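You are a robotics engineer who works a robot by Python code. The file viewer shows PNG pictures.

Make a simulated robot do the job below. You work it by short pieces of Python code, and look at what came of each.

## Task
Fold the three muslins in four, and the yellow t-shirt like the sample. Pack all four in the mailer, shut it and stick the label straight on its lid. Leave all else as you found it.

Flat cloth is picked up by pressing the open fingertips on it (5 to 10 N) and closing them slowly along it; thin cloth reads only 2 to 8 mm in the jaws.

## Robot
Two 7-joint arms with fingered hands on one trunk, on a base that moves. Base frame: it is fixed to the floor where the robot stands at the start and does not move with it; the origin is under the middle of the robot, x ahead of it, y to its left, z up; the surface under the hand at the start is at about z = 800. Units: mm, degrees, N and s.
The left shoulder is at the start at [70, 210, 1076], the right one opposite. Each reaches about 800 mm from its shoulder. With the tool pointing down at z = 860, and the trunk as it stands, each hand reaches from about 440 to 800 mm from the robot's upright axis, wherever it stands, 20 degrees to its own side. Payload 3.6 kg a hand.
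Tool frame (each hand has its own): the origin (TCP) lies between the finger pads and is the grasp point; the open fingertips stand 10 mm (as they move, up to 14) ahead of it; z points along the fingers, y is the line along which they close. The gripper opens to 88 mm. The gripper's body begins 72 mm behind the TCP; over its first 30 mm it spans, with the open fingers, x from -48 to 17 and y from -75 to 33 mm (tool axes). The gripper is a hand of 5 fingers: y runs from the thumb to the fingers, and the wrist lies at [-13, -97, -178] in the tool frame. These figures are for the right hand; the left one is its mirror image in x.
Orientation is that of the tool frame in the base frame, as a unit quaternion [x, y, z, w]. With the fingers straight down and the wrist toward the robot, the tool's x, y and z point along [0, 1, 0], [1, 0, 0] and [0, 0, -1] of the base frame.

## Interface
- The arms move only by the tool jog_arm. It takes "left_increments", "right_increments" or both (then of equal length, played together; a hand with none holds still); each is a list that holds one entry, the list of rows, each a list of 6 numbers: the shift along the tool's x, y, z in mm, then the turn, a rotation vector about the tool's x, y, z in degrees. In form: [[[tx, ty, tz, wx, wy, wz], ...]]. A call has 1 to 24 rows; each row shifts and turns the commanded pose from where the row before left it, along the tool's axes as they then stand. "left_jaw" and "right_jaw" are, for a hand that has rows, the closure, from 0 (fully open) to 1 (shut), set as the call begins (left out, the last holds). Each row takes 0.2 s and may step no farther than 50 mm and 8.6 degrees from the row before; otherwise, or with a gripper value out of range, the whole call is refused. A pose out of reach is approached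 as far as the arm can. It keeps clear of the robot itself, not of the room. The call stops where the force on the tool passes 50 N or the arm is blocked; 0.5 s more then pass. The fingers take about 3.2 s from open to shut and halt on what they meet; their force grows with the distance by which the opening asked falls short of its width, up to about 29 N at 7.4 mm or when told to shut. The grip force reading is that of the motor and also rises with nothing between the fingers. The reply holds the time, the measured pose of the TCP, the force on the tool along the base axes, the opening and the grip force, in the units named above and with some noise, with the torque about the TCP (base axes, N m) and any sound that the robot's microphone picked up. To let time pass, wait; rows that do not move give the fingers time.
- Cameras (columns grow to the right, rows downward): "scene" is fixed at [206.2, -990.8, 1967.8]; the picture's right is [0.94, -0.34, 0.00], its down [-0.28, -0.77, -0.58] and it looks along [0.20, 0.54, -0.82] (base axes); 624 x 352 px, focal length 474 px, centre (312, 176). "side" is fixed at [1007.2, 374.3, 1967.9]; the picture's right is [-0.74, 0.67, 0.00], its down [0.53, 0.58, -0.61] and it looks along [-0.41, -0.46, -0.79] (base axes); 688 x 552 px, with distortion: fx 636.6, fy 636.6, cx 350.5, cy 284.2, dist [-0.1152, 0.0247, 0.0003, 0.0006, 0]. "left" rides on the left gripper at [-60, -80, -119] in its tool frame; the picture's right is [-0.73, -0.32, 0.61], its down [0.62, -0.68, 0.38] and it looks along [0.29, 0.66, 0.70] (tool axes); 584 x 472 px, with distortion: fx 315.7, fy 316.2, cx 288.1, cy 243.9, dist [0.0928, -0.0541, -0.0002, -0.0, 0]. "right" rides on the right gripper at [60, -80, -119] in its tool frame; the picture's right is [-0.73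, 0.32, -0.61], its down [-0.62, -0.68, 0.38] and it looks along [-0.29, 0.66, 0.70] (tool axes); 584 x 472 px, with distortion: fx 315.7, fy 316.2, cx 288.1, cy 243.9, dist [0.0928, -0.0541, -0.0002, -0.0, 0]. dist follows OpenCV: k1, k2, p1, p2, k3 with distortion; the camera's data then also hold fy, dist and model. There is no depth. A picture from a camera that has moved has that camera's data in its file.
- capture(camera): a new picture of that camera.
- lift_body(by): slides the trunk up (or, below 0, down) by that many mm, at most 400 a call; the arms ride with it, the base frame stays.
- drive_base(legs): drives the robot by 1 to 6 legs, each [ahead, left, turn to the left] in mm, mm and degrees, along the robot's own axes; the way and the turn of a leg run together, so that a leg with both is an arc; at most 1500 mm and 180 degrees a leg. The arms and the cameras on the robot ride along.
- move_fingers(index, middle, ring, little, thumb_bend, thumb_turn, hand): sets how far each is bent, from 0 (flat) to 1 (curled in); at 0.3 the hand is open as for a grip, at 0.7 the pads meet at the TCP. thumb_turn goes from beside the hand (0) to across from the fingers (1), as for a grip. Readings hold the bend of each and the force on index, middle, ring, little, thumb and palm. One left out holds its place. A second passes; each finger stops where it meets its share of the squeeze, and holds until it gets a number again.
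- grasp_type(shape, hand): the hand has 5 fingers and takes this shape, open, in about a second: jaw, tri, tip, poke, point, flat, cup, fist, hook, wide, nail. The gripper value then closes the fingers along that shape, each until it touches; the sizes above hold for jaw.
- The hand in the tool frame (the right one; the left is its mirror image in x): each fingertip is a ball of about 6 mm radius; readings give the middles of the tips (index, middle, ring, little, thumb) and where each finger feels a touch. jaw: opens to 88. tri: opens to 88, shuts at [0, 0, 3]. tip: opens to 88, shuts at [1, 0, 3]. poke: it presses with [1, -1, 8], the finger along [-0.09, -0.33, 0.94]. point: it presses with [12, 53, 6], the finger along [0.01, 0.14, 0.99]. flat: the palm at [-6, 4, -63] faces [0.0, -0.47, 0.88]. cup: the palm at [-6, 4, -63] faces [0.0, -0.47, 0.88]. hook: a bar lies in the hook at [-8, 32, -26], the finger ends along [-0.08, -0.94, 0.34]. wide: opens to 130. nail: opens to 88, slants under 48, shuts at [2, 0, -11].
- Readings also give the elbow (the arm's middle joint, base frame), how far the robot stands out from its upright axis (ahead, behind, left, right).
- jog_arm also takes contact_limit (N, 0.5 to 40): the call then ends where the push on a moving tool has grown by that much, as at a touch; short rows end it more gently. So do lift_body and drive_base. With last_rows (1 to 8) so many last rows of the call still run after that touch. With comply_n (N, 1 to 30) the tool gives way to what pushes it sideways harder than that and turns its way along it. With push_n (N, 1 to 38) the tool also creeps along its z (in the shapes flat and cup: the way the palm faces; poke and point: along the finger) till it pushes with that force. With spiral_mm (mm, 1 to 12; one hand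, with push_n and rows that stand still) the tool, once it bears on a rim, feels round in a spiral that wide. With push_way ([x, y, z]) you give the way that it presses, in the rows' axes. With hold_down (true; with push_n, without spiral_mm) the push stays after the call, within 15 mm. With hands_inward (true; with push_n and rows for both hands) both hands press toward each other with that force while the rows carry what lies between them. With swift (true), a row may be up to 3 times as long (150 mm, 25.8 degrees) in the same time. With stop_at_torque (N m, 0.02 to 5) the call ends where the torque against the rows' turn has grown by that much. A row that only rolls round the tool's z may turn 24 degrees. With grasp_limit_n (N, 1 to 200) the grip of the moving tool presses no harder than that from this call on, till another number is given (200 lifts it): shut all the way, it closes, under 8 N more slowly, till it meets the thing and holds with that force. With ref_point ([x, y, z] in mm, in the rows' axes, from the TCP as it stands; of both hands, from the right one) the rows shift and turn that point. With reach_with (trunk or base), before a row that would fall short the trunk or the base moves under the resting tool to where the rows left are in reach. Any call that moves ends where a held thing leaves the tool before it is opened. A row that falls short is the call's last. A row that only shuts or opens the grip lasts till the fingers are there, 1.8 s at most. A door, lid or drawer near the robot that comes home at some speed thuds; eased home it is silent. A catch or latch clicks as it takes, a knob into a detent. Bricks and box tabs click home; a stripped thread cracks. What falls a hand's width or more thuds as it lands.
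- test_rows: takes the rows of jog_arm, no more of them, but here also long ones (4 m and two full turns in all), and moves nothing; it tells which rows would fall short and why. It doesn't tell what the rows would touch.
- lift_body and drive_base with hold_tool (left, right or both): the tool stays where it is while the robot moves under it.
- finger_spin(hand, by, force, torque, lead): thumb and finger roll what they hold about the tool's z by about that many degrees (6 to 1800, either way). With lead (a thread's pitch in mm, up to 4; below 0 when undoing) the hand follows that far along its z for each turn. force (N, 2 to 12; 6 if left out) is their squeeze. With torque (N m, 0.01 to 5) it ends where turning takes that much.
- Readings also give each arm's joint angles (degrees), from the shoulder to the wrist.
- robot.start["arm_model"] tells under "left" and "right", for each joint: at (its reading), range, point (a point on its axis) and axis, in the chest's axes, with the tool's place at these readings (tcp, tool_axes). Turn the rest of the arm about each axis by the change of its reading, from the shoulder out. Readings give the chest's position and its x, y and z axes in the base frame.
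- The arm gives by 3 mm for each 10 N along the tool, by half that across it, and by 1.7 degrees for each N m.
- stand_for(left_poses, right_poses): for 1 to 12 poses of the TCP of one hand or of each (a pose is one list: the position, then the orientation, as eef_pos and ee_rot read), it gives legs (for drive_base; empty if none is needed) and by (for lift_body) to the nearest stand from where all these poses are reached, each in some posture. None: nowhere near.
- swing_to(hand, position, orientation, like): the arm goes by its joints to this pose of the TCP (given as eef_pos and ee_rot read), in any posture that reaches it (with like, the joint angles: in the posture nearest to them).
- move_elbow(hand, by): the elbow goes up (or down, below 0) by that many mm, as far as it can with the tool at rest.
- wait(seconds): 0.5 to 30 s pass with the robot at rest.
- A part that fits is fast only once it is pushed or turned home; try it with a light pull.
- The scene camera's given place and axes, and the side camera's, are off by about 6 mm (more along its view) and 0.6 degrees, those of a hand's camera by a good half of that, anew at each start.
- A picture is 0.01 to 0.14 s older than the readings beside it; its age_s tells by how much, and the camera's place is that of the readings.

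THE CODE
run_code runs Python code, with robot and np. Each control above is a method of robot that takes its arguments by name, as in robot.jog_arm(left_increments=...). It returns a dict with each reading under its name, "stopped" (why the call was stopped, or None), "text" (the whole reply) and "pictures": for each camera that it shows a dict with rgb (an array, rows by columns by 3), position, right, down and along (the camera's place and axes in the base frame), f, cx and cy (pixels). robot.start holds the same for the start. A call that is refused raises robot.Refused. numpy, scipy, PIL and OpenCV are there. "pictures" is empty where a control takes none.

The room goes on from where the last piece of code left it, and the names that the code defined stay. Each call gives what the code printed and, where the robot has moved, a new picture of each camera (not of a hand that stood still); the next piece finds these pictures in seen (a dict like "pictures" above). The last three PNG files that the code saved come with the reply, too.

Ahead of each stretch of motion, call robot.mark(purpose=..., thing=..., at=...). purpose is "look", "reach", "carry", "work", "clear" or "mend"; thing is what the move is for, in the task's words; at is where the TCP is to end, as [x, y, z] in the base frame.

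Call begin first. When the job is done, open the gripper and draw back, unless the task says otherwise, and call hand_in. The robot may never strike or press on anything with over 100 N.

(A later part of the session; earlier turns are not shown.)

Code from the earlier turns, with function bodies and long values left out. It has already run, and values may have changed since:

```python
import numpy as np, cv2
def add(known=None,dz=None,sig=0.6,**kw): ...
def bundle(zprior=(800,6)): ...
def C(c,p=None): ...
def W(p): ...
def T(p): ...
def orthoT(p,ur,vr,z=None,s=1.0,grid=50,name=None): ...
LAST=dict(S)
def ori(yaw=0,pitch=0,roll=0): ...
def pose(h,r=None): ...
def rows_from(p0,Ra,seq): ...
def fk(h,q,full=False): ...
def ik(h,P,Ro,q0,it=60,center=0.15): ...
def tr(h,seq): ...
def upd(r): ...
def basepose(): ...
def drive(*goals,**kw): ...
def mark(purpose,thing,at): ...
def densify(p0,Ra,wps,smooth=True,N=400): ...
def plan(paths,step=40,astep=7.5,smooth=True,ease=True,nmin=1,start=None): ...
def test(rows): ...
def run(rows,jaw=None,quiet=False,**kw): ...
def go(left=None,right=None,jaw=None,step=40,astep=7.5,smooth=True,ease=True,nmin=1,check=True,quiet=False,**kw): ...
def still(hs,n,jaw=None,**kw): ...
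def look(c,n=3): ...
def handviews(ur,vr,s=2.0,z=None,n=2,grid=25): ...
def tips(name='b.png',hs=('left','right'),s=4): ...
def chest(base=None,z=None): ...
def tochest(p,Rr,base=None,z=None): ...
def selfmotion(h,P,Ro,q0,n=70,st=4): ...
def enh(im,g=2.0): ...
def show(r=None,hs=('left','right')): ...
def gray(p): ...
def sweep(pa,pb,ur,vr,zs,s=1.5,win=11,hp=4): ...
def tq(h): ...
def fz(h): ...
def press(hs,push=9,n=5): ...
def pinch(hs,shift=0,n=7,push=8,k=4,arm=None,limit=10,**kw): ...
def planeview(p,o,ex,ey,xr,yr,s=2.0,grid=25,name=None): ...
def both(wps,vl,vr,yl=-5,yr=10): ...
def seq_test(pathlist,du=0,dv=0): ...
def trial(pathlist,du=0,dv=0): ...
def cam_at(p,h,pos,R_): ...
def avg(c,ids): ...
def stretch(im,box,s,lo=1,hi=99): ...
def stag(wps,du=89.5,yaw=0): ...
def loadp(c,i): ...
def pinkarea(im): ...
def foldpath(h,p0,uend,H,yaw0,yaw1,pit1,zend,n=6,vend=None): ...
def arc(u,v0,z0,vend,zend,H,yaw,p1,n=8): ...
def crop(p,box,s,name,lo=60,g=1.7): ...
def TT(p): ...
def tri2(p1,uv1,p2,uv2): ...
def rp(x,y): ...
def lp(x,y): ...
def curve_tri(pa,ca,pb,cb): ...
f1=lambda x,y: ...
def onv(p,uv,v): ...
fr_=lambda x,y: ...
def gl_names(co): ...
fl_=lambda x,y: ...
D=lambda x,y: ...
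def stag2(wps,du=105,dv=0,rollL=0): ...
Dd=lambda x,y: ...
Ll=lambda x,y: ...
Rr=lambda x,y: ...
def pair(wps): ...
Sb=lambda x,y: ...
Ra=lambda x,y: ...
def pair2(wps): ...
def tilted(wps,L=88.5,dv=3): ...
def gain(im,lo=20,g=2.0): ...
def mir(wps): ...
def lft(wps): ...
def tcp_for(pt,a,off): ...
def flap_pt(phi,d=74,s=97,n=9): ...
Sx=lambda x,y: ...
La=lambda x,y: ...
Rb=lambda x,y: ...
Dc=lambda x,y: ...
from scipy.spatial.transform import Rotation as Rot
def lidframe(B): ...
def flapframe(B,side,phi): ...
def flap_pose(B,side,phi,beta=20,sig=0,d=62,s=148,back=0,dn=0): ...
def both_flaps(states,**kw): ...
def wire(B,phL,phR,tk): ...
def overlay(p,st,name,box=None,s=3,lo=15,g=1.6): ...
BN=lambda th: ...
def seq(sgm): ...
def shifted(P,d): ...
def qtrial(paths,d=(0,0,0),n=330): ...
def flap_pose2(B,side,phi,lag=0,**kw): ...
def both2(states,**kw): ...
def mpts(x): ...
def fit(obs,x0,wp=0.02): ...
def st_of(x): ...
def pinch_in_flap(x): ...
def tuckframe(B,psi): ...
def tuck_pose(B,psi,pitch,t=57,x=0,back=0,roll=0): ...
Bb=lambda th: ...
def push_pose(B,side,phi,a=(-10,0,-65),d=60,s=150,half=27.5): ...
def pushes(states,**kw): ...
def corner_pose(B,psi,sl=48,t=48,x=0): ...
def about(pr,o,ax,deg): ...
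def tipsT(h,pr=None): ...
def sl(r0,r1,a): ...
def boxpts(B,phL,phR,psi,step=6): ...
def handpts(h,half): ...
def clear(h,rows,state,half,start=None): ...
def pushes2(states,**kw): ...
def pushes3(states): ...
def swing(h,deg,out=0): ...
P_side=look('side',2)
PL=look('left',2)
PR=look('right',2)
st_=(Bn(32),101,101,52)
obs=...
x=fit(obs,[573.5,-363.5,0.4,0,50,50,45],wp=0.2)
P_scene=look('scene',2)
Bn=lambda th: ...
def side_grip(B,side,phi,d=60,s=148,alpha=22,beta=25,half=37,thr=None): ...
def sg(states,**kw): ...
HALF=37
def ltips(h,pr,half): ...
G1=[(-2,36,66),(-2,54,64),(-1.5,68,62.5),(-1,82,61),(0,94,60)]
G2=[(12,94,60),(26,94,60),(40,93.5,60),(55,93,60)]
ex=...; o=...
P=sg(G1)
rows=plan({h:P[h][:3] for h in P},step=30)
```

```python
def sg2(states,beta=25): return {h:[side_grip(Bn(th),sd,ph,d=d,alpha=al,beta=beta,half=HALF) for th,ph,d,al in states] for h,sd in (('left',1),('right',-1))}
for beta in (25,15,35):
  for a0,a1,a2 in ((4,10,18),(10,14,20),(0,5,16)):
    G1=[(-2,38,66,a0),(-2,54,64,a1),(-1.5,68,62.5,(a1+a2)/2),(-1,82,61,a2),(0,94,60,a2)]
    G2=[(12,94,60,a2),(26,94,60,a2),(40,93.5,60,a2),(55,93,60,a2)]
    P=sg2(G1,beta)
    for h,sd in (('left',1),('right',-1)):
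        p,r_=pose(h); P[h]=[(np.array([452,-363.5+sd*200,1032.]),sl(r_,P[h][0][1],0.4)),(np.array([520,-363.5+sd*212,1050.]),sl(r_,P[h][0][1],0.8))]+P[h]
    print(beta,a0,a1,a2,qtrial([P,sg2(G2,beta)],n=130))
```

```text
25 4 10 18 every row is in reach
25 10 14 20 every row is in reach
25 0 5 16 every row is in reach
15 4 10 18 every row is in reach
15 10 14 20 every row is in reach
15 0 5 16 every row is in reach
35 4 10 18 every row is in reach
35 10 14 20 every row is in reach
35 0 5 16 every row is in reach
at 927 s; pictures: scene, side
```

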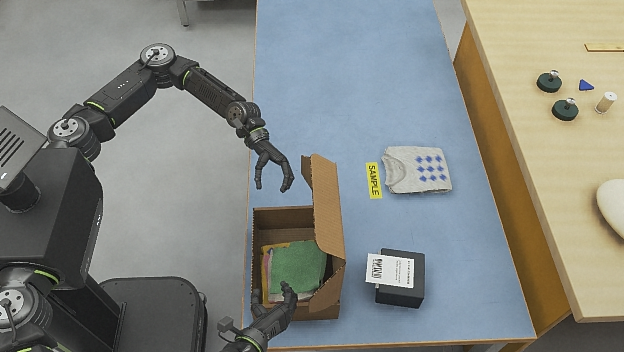

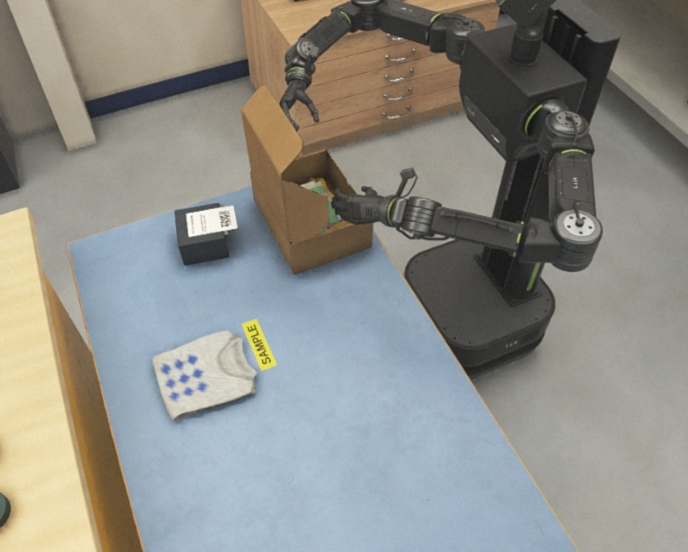

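```python
beta=20;a0,a1,a2=10,14,20
G1=[(-2,38,66,a0),(-2,54,64,a1),(-1.5,68,62.5,17),(-1,82,61,a2),(0,94,60,a2)]
P=sg2(G1,beta); P0={}
for h,sd in (('left',1),('right',-1)):
    p,r_=pose(h); P0[h]=[(np.array([448,-363.5+sd*196,1032.]),sl(r_,P[h][0][1],0.4)),(np.array([520,-363.5+sd*212,1050.]),sl(r_,P[h][0][1],0.8)),P[h][0]]
rows=plan(P0,step=30)
cl={h:clear(h,rows[h],(Bn(-2),55,55,54),HALF) for h in rows}; print(cl)
assert min(c[0] for h in cl for c in cl[h])>8
mark('mend','mailer dust flaps',P['right'][-1][0])
r=go(**P0,jaw=0.29,step=30,quiet=True)
mark('work','mailer dust flaps',P['right'][-1][0])
r=go(left=P['left'][1:],right=P['right'][1:],step=10)
print(LAST['left_fingertips'],LAST['right_fingertips'])
PL=look('left',2);PR=look('right',2);P_scene=look('scene',2)
st_=(Bn(0),97,97,54)
overlay(P_scene,st_,'a.png',(230,110,440,345),4)
overlay(PL,st_,'b.png',(200,0,584,472),2)
overlay(PR,st_,'c.png',(0,0,384,472),2)
```

```text
{'left': [(14, 11), (14, 9), (14, 1), (9, 0), (21, 0), (39, 0), (31, 28), (25, 28), (22, 28), (19, 28)], 'right': [(14, 11), (15, 9), (16, 1), (9, 0), (18, 0), (36, 0), (31, 28), (24, 28), (21, 28), (19, 28)]}
t 933.2 stopped: None base [-119.0, -343.8, -0.6]
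  left [ 547.8 -250.  1056.2] ypr [-19.7  -0.1 -70.1] F [-3.4  3.2  0. ] tq(tool) [-0.42  0.19 -0.08] gap 64.0 gf 0.1 ff [0.0, 0.0, 0.0, 0.0, 2.1, 0.0] q [85, 32, -70, 51, 140, -59, 11]
  right [ 548.8 -477.  1056. ] ypr [20.5 -0.3 69.7] F [-0.7 -1.3 -2.7] tq(tool) [-0.1   0.24 -0.2 ] gap 63.3 gf 0.0 ff [0.0, 0.1, 0.0, 0.0, 1.8, 0.1] q [86, 32, -69, 43, 141, -67, 6]
[[-4.9, 36.3, 4.0], [9.8, 37.8, 3.1], [23.4, 37.5, -0.3], [35.7, 38.5, -10.9], [-0.6, -39.0, 3.4]] [[5.5, 37.1, 3.4], [-8.8, 37.6, 3.7], [-23.3, 38.2, -0.5], [-35.5, 38.4, -12.8], [0.3, -38.4, 3.2]]
at 933 s; pictures: scene, right, left, side, a.png, b.png, c.png
```

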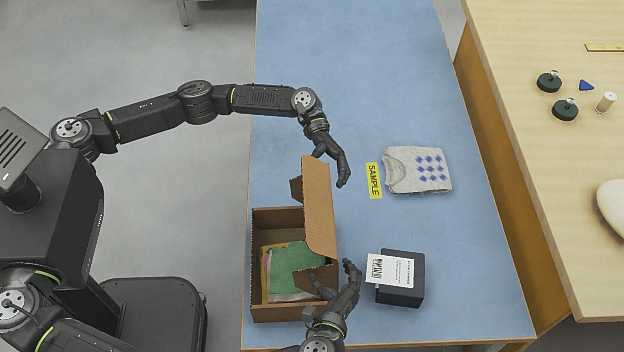

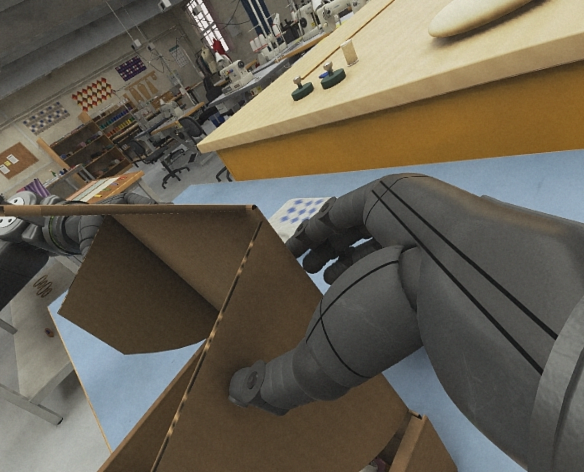

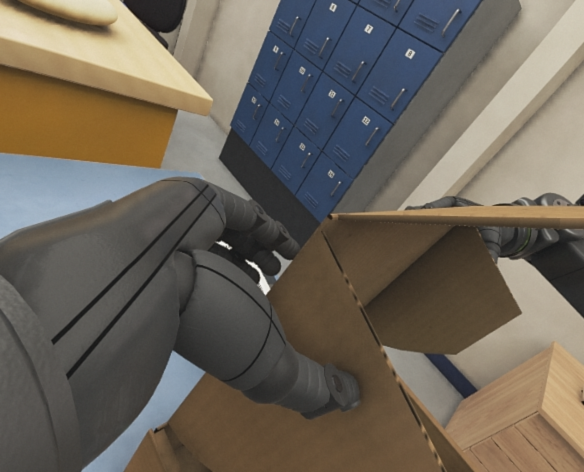

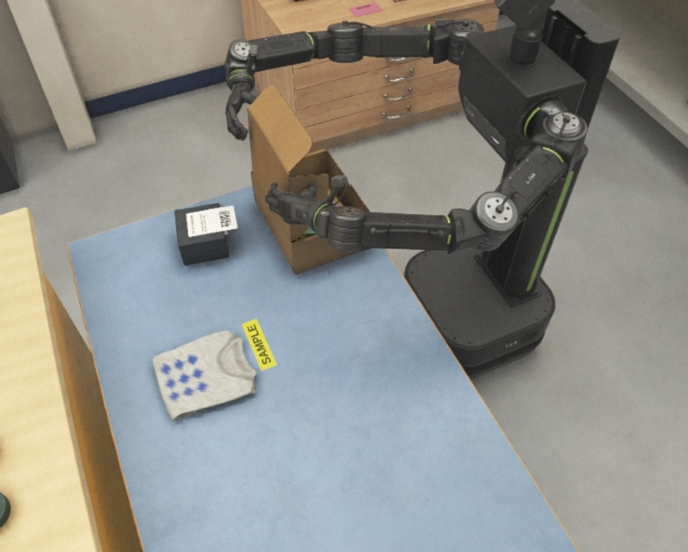

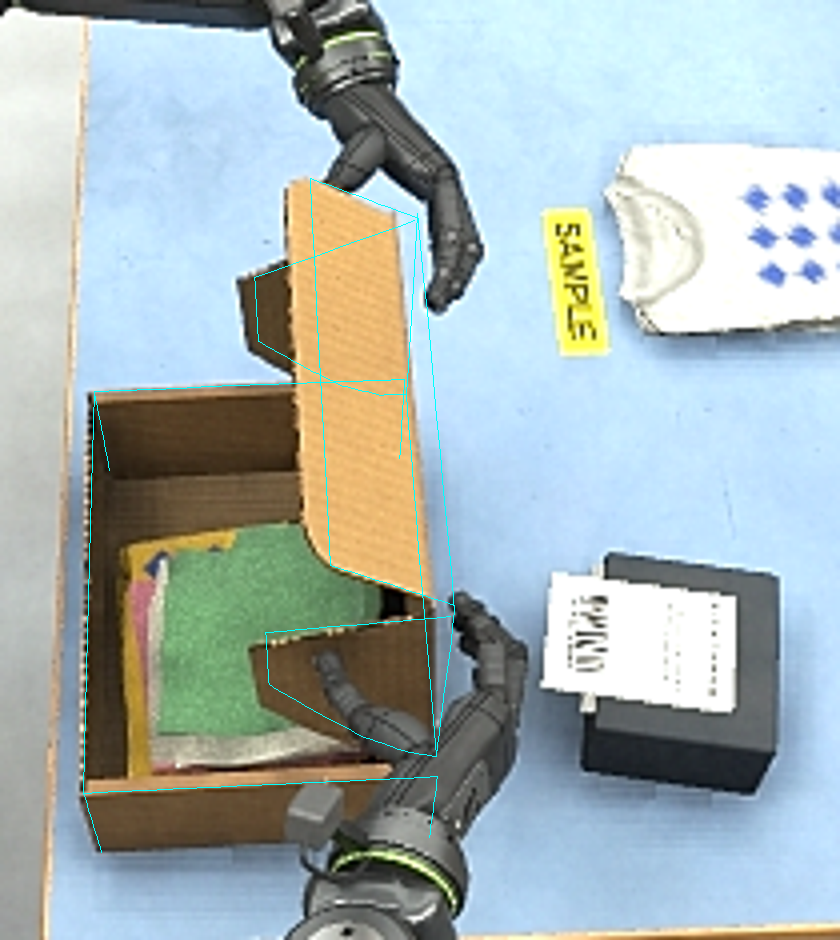

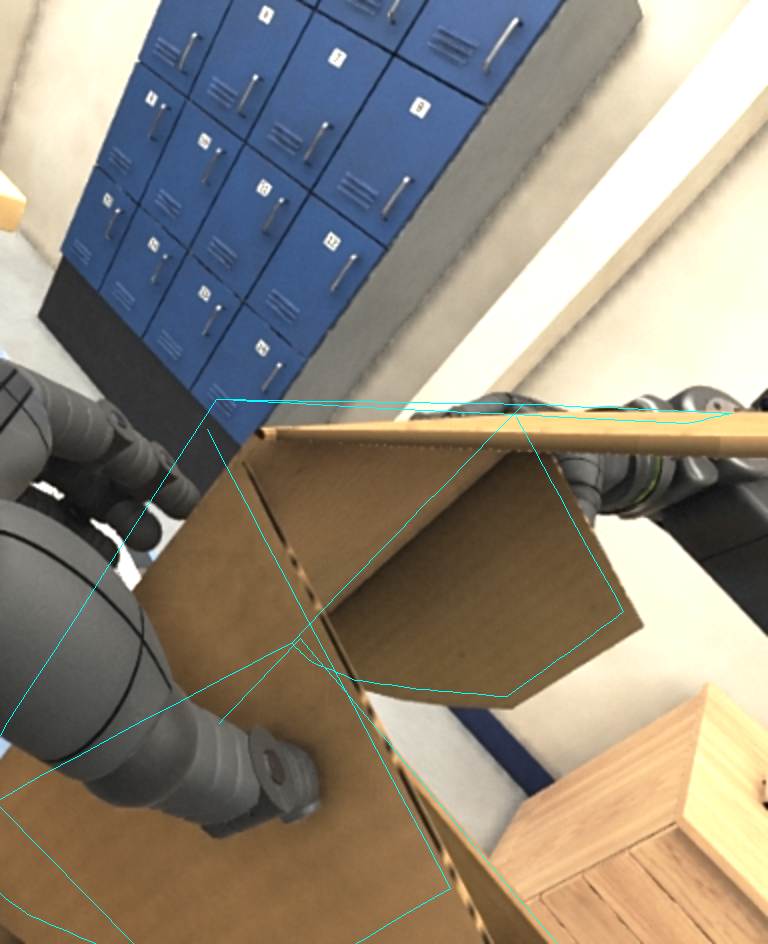

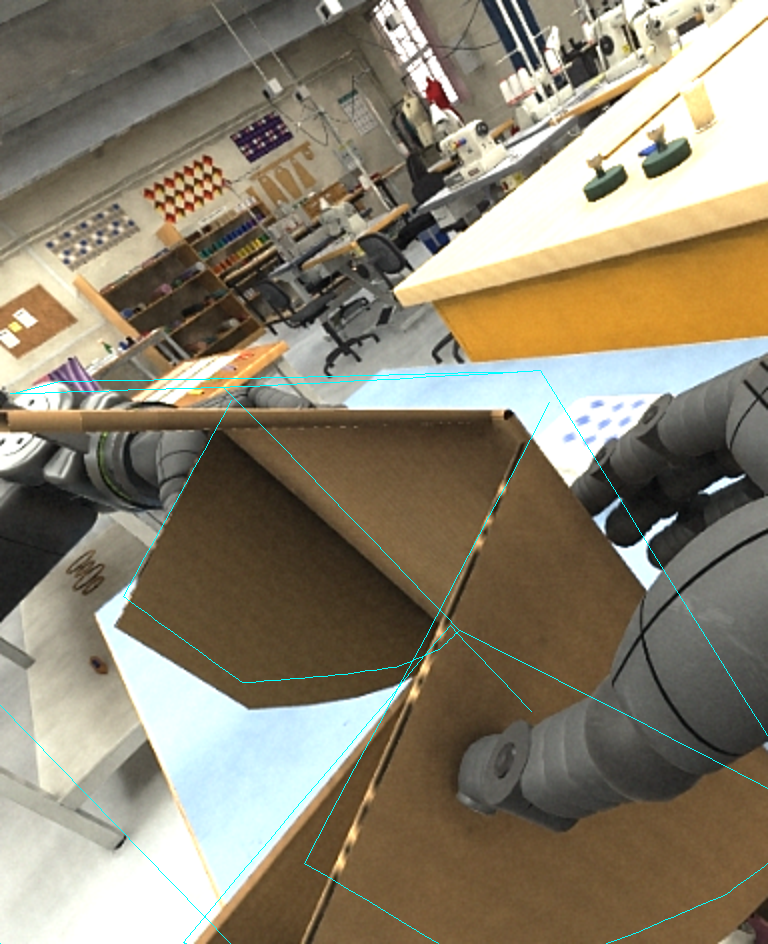

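```python
Bn=lambda th:(571.5,-363.5,0.5,th)
G2=[(7,95,60,20),(15,95.5,60,20),(23,95.5,60,20)]
P=sg2(G2,20)
mark('work','mailer lid',sg2([(55,94,60,20)],20)['right'][0][0])
r=go(**P,step=10,astep=4)
PL=look('left',2);PR=look('right',2);P_scene=look('scene',2);P_side=look('side',2)
st_=(Bn(23),97,97,54)
overlay(P_scene,st_,'a.png',(210,110,420,345),4)
overlay(P_side,st_,'b.png',(200,60,420,290),4)
overlay(PL,st_,'c.png',(100,130,584,472),2)
```

```text
t 935.4 stopped: None base [-119.0, -343.8, -0.6]
  left [ 489.6 -252.8 1036.2] ypr [-20.8  21.6 -61.8] F [-3.   3.7  1.4] tq(tool) [-0.2   0.31 -0.14] gap 65.1 gf 0.0 ff [0.1, 0.1, 0.1, 0.0, 1.7, 0.1] q [71, 46, -62, 82, 136, -39, -4]
  right [ 491.8 -475.6 1035.6] ypr [21.7 21.9 62. ] F [-0.3 -0.8 -1.6] tq(tool) [-0.26  0.23 -0.09] gap 62.6 gf 0.1 ff [0.5, 0.0, 0.0, 0.0, 1.4, 0.1] q [70, 47, -59, 77, 141, -47, -10]
at 935 s; pictures: scene, right, left, side, a.png, b.png, c.png
```

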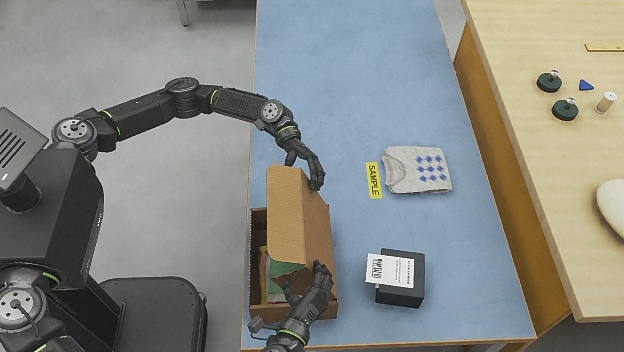

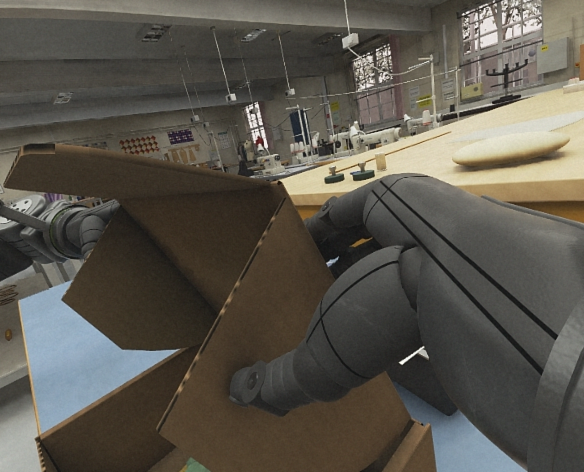

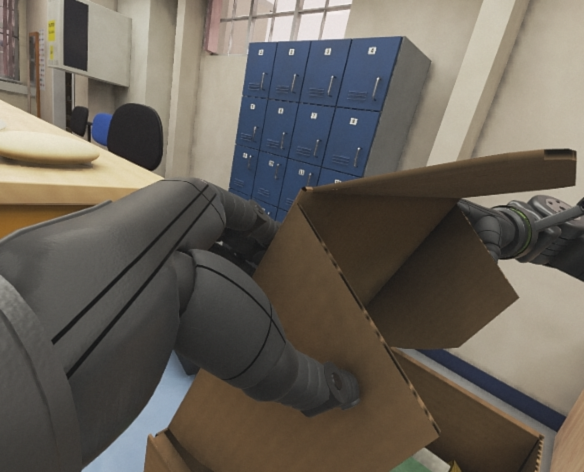

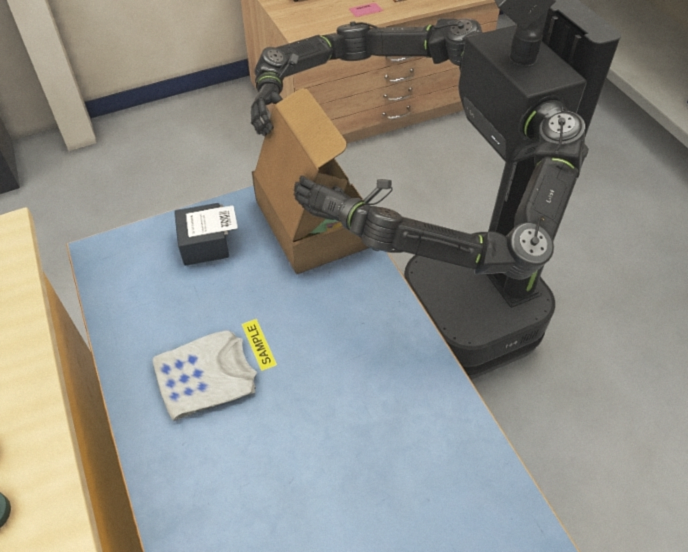

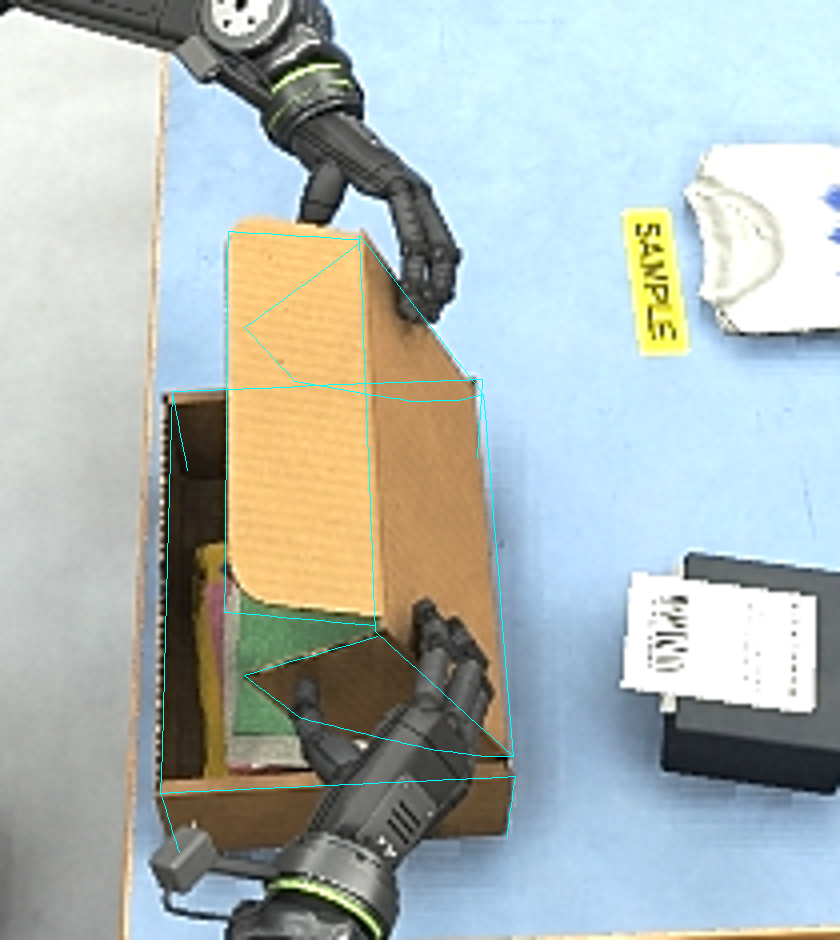

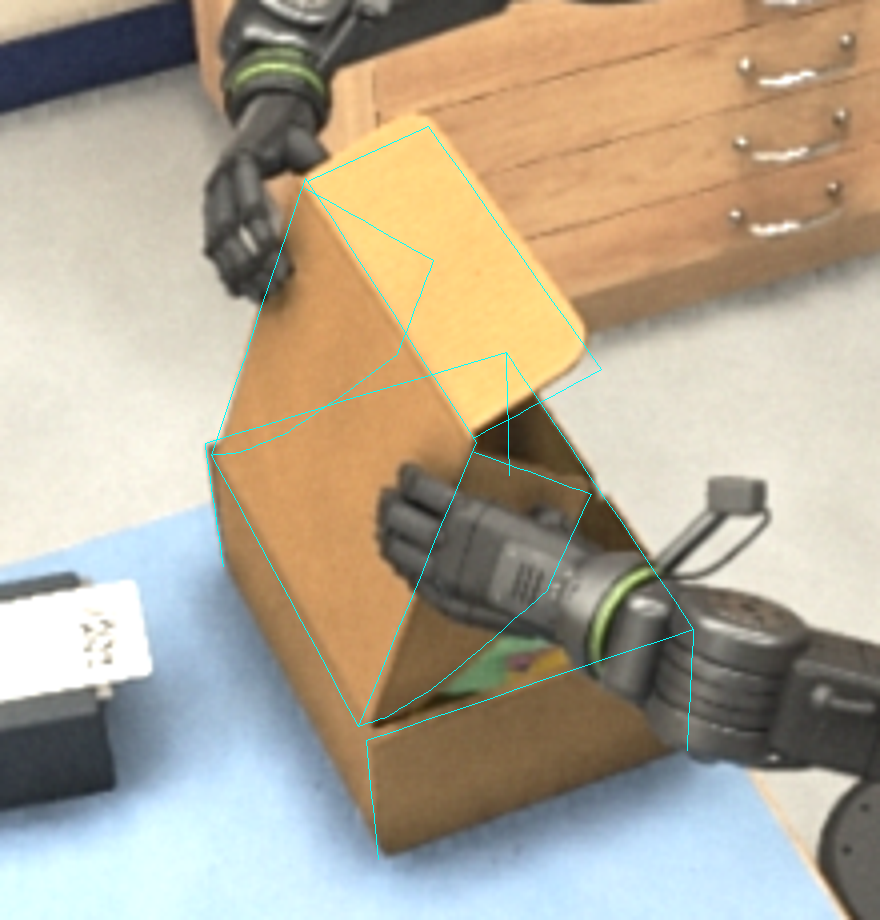

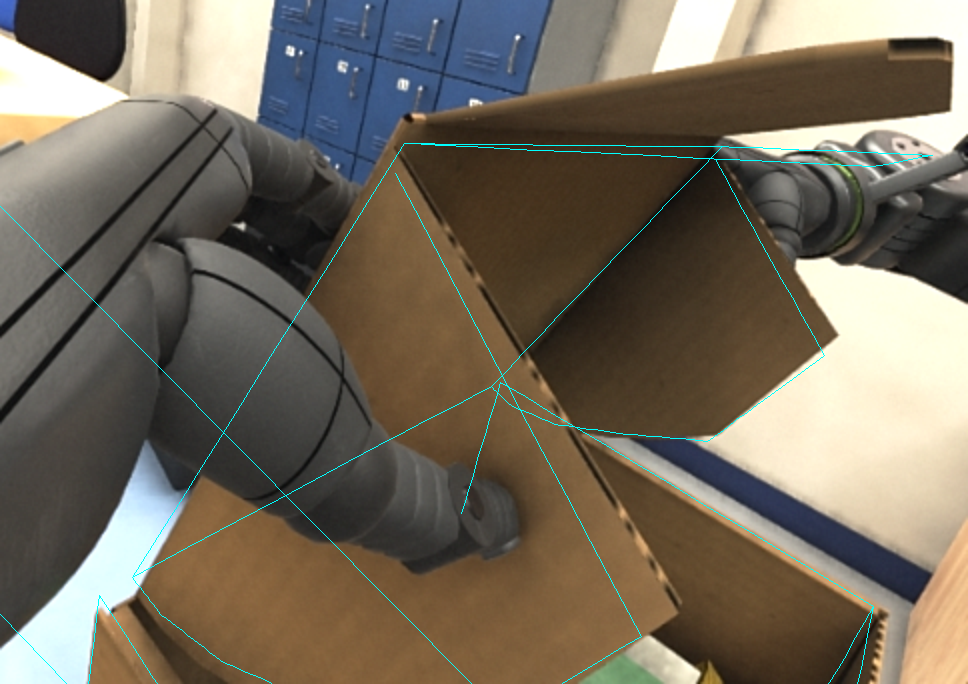

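```python
Bn=lambda th:(570,-363,0.7,th)
G2=[(34,95,60,20),(45,94.5,60,20),(56,94,60,20)]
P=sg2(G2,20)
print(qtrial([P]))
r=go(**P,step=12,astep=4.5)
PL=look('left',2);PR=look('right',2);P_scene=look('scene',2);P_side=look('side',2)
st_=(Bn(56),95,95,50)
overlay(P_scene,st_,'a.png',(200,130,410,345),4)
overlay(P_side,st_,'b.png',(220,80,440,290),4)
overlay(PL,st_,'c.png',(100,130,584,472),2)
```

```text
every row is in reach
t 938.0 stopped: None base [-119.0, -343.8, -0.6]
  left [ 432.2 -251.7  970.3] ypr [-32.6  51.2 -42.8] F [-2.2  1.   3.2] tq(tool) [ 0.12  0.49 -0.13] gap 53.2 gf 2.0 ff [1.0, 0.7, 0.6, 0.1, 1.5, 0.0] q [40, 46, -38, 98, 139, -33, -49]
  right [ 434.1 -478.2  970.4] ypr [33.8 51.1 43.2] F [-1.7 -1.3 -0.7] tq(tool) [-0.17 -0.04  0.07] gap 66.1 gf 2.4 ff [0.5, 0.0, 0.0, 0.0, 1.5, 0.1] q [38, 47, -32, 93, 141, -43, -50]
at 938 s; pictures: scene, right, left, side, a.png, b.png, c.png
```

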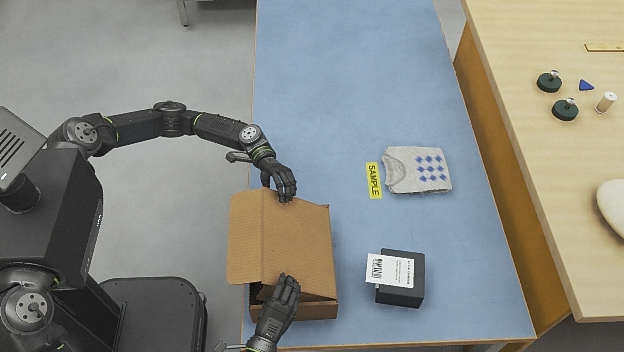

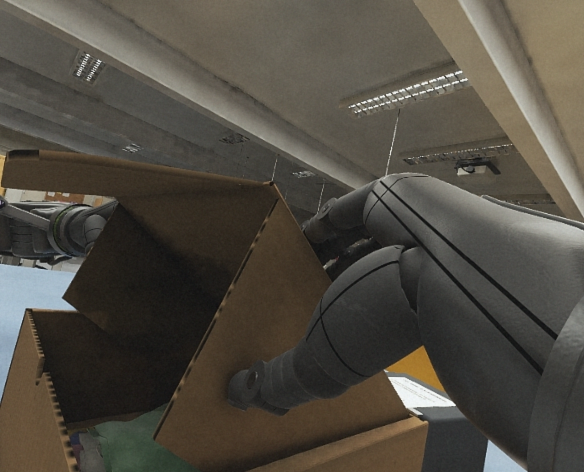

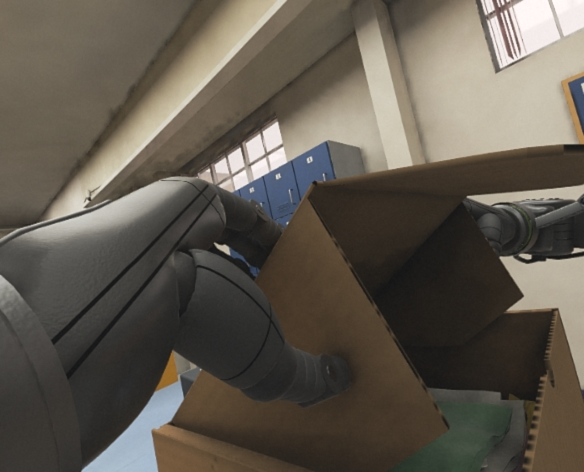

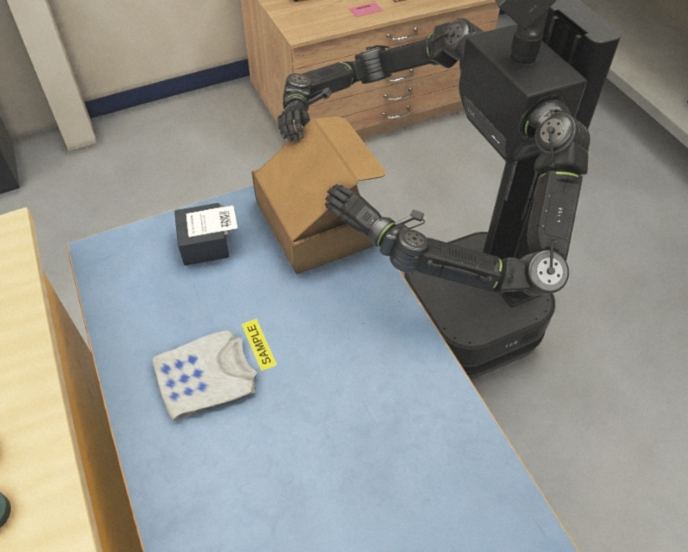

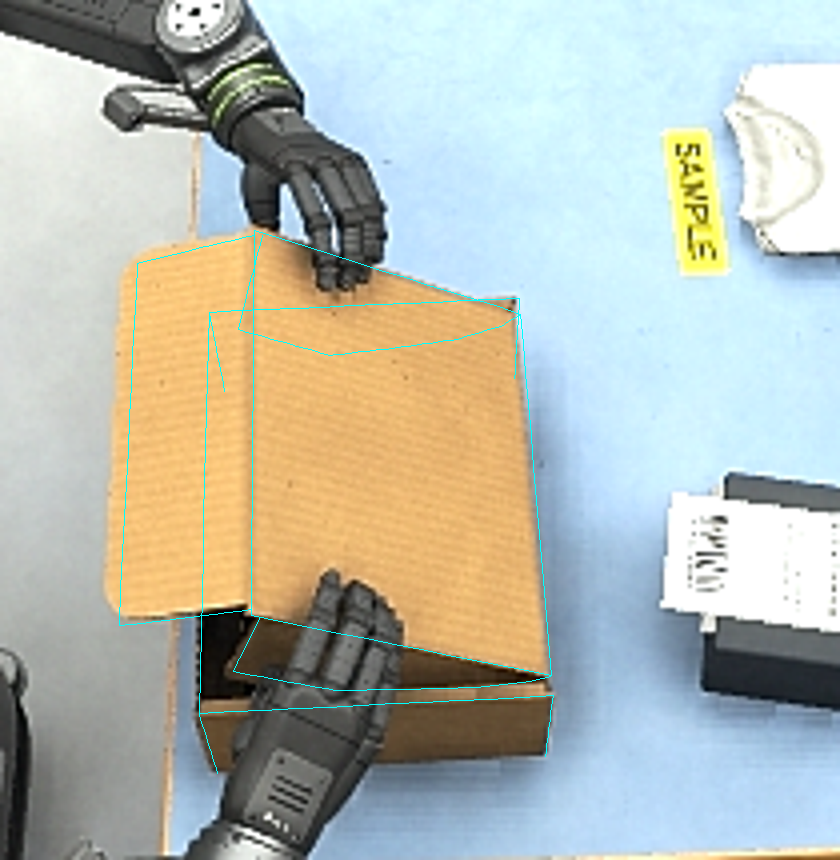

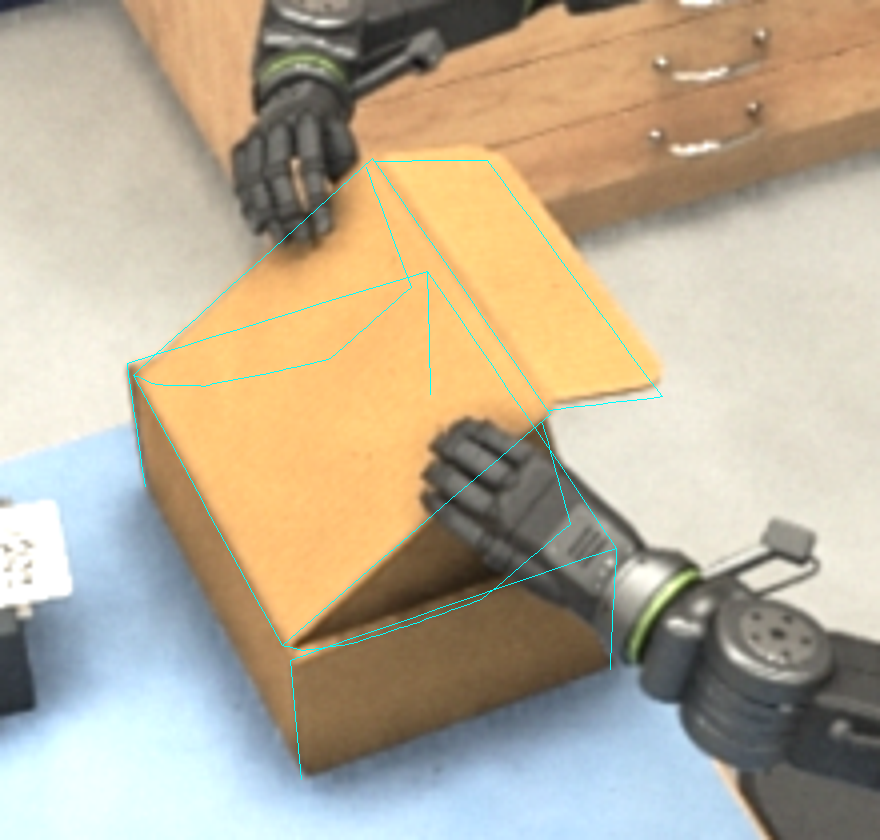

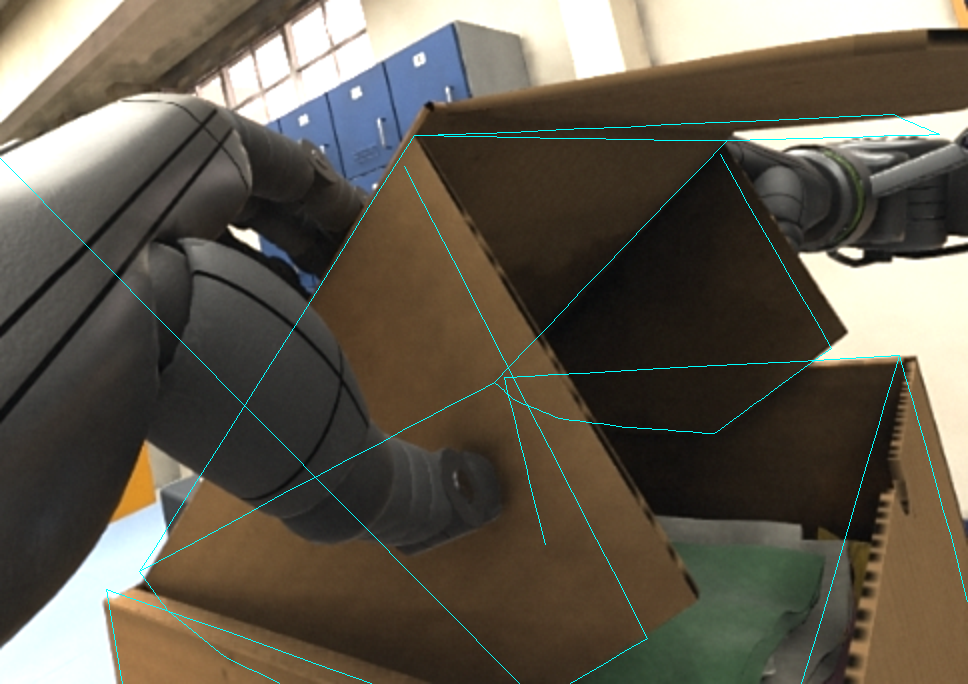

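```python
obs=[(PL,np.array([100,130]),2,{'topL':(430,104),'fcL':(697,597),'fcR':(848,331),'FR':(914,358),'BL':(104,600)}),(PR,np.array([0,0]),1,{'topR':(272.5,183.5),'fcR':(155.5,438.5),'fcL':(62.5,298.5),'FL':(26,310),'BR':(428,421)})]
x=fit(obs,[568,-363,0.7,56,95,95,43],wp=0.2)
for psi in (40,):
    s_=(tuple(x[:4]),x[4],x[5],psi)
    overlay(P_scene,s_,'a.png',(200,130,410,345),4)
    overlay(P_side,s_,'b.png',(220,80,440,290),4)
    overlay(PR,s_,'c.png',(0,100,484,472),2)
for h in ('left','right'):
    o,ex,es,en=lidframe(tuple(x[:4])); X=tipsT(h); print(h,np.c_[(X-o)@ex,(X-o)@es,(X-o)@en].round(1).tolist())
```

```text
fit [ 565.  -364.2    0.9   55.    99.5   92.    43. ] rms mm 2.5
left [[99.1, 147.0, 6.0], [103.9, 134.4, 6.2], [112.6, 121.6, 6.3], [125.1, 113.2, 11.9], [123.5, 140.4, -55.3]]
right [[-94.3, 149.0, 7.5], [-98.7, 135.4, 10.3], [-106.9, 123.3, 14.1], [-121.6, 116.2, 19.8], [-122.2, 143.2, -62.3]]
at 938 s; pictures: a.png, b.png, c.png
```

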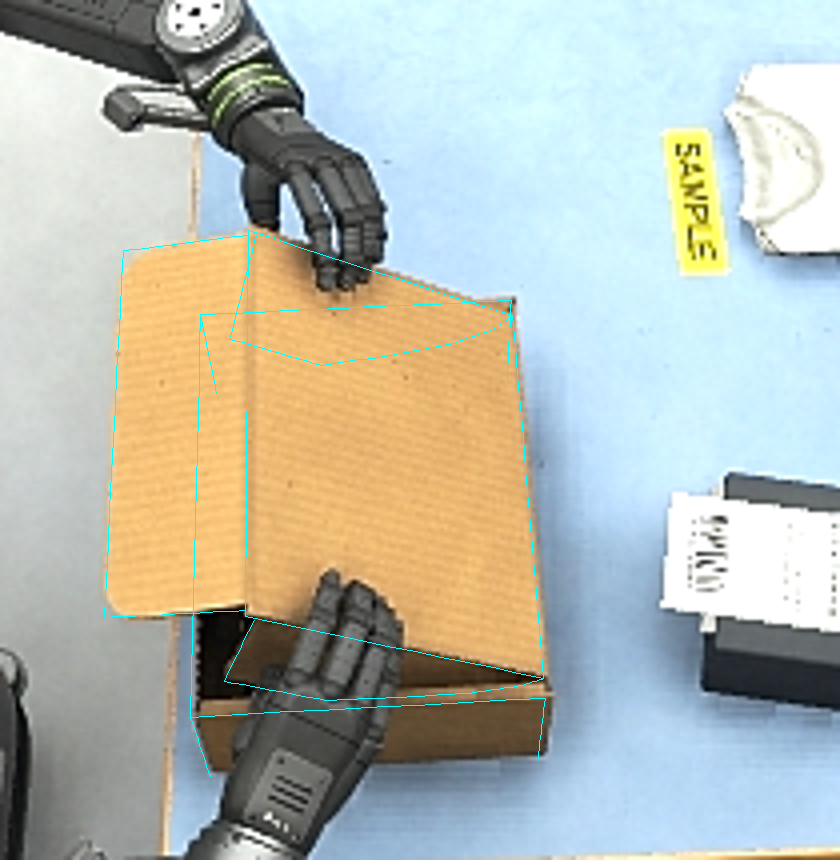

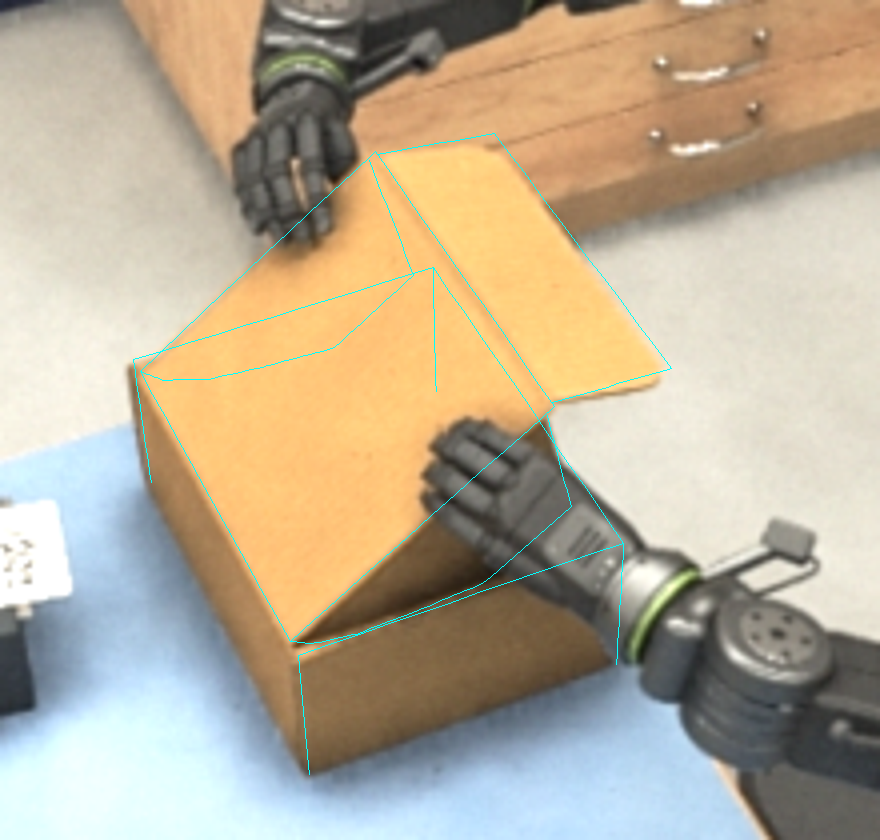

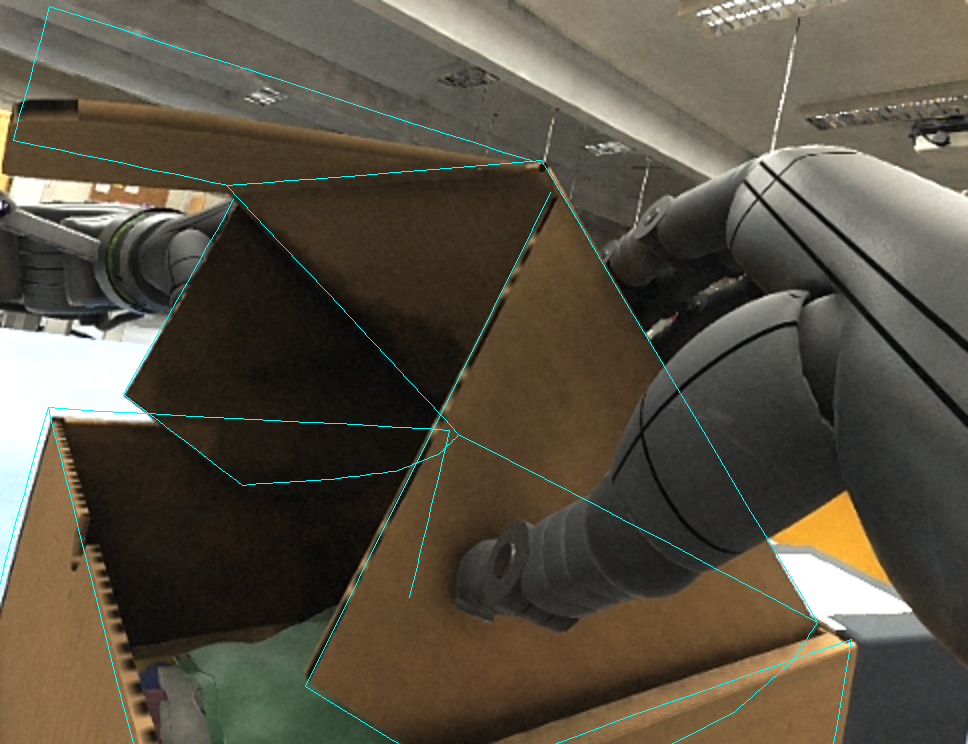

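```python
Bn=lambda th,u=567:(u,-363.5,0.9,th)
def v_pose(B,psi,t=48,span=100,x=0,up=0):
    c,ex,et,nt=tuckframe(B,psi); o,_,es,en=lidframe(B); c=c+1.5*es
    th=c+t*et+8*nt; q=c+7.5*en-th; b=q@es
    sl_=b+np.sqrt(b*b-q@q+span**2); f=c-sl_*es+7.5*en
    y=(f-th)/span; z=np.cross(ex,y); r_=Rot.from_matrix(np.c_[ex,y,z])
    return ((f+th)/2+x*ex-(2.2+up)*z,r_),sl_,np.degrees(np.arcsin(y[2]))
TS=[(55.5,45,50,567),(56,56,50,567),(57,76,49,569),(58,94,48,572),(61,110,47,573),(67,111,46,573),(73,108,45,573)]
for th,ps,t,u in TS:
    pr,s_,pi=v_pose(Bn(th,u),ps,t); print(th,ps,pr[0].round(0),round(s_),round(pi))
VP=[v_pose(Bn(th,u),ps,t)[0] for th,ps,t,u in TS]
p0,r0=pose('right'); pre=v_pose(Bn(55.5),45,50,up=24)[0]
w=[(p0+[4,-42,16],r0),(np.array([432,-530,1050.]),sl(r0,pre[1],0.4)),(np.array([415,-450,1072.]),sl(r0,pre[1],0.8)),pre]
rows=plan({'right':w},step=35); print(len(rows['right']),clear('right',rows['right'],(Bn(55.5),92,92,45),50))
print(qtrial([{'right':w},{'right':VP}]))
for yaw,roll in ((-90,-8),(-90,0),(-75,0),(-60,0)):
    bs=(np.array([588,-345,895.]),ori(yaw,0,roll)); pl_,rl=pose('left')
    wl_=[(pl_+[5,40,18],rl),(np.array([520,-215,1020.]),sl(rl,bs[1],0.5)),(bs[0]+[8,30,70],bs[1]),bs]
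    print(yaw,roll,qtrial([{'left':wl_}],n=200))
```

```text
55.5 45 [ 402. -366. 1010.] 52 -13
56 56 [ 403. -366. 1003.] 55 -8
57 76 [ 412. -366.  990.] 65 -1
58 94 [ 424. -366.  978.] 78 2
61 110 [ 434. -366.  964.] 92 4
67 111 [ 430. -366.  950.] 94 9
73 108 [ 424. -366.  936.] 91 15
15 [(15, 0), (26, 0), (35, 0), (46, 0), (53, 28), (54, 28), (56, 28), (52, 28), (44, 28), (42, 28), (48, 28), (52, 28), (44, 28), (30, 7), (21, 7)]
every row is in reach
-90 -8 left hand would fall short: row 3, 4 (row 3: joint 5, 6 at its end (1 is at the shoulder); short by 109.0 mm and 28.0 degrees; no clear posture reaches the last pose from here; it does with the base 2
-90 0 left hand would fall short: row 3, 4 (row 3: joint 5, 6 at its end (1 is at the shoulder); short by 83.0 mm and 21.0 degrees; no clear posture reaches the last pose from here; it does with the base 20
-75 0 left hand would fall short: row 3, 4 (row 3: joint 6 at its end (1 is at the shoulder); short by 50.0 mm and 12.0 degrees; no clear posture reaches the last pose from here; it does with the base 100.0
-60 0 left hand would fall short: row 3, 4 (row 3: the arm is stretched; short by 19.0 mm and 4.0 degrees; no clear posture reaches the last pose from here; it does with the base 100.0 mm ahead and 0.0 to t
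at 938 s; pictures: scene, side
```

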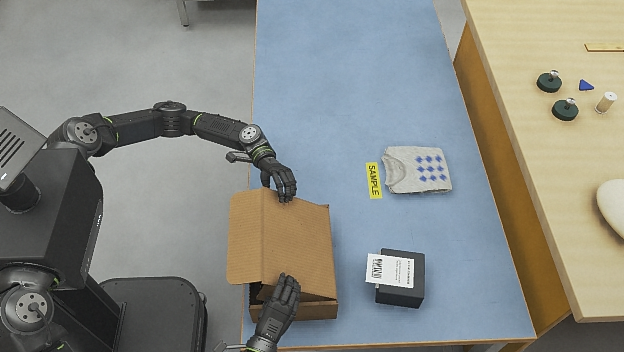

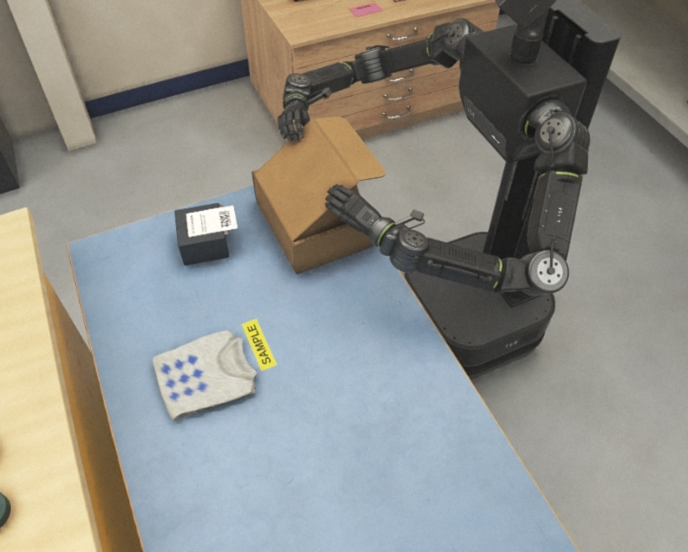

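```python
pl_,rl=pose('left')
for yaw,pitch,roll in ((-55,0,0),(-50,0,0),(-45,0,0),(-35,0,0),(-45,0,-10),(-30,0,-25),(-20,0,-40),(-30,-10,-40)):
    bs=(np.array([588,-335,895.]),ori(yaw,pitch,roll))
    wl_=[(pl_+[5,40,18],rl),(np.array([520,-215,1020.]),sl(rl,bs[1],0.5)),(bs[0]+[4,25,55],bs[1]),bs]
    print(yaw,pitch,roll,qtrial([{'left':wl_}],n=120), 'thumb shaft dir',bs[1].apply([0,-0.57,-0.82]).round(2),'cam',(bs[0]+bs[1].apply([-60,-80,-119])).round(0),'wrist',(bs[0]+bs[1].apply([13,-97,-178])).round(0))
```

```text
-55 0 0 every row is in reach thumb shaft dir [-0.33  0.47  0.82] cam [ 493. -304. 1014.] wrist [ 543. -248. 1073.]
-50 0 0 every row is in reach thumb shaft dir [-0.37  0.44  0.82] cam [ 491. -312. 1014.] wrist [ 536. -252. 1073.]
-45 0 0 every row is in reach thumb shaft dir [-0.4   0.4   0.82] cam [ 489. -321. 1014.] wrist [ 529. -257. 1073.]
-35 0 0 every row is in reach thumb shaft dir [-0.47  0.33  0.82] cam [ 488. -338. 1014.] wrist [ 516. -269. 1073.]
-45 0 -10 left hand would fall short: row 3, 4 (row 3: the arm is stretched; short by 8.0 mm and 2.0 degrees; no clear posture rea thumb shaft dir [-0.3   0.5   0.81] cam [ 504. -306. 1023.] wrist [ 550. -236. 1068.]
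-30 0 -25 every row is in reach thumb shaft dir [-0.32  0.59  0.74] cam [ 517. -299. 1028.] wrist [ 547. -211. 1051.]
-20 0 -40 every row is in reach thumb shaft dir [-0.36  0.69  0.63] cam [ 523. -279. 1025.] wrist [ 539. -185. 1023.]
-30 -10 -40 left hand would fall short: row 3, 4 (row 3: the arm is stretched; short by 40.0 mm and 9.0 degrees; no clear posture re thumb shaft dir [-0.13  0.68  0.72] cam [ 555. -280. 1037.] wrist [ 587. -191. 1038.]
at 938 s; pictures: scene, side
```

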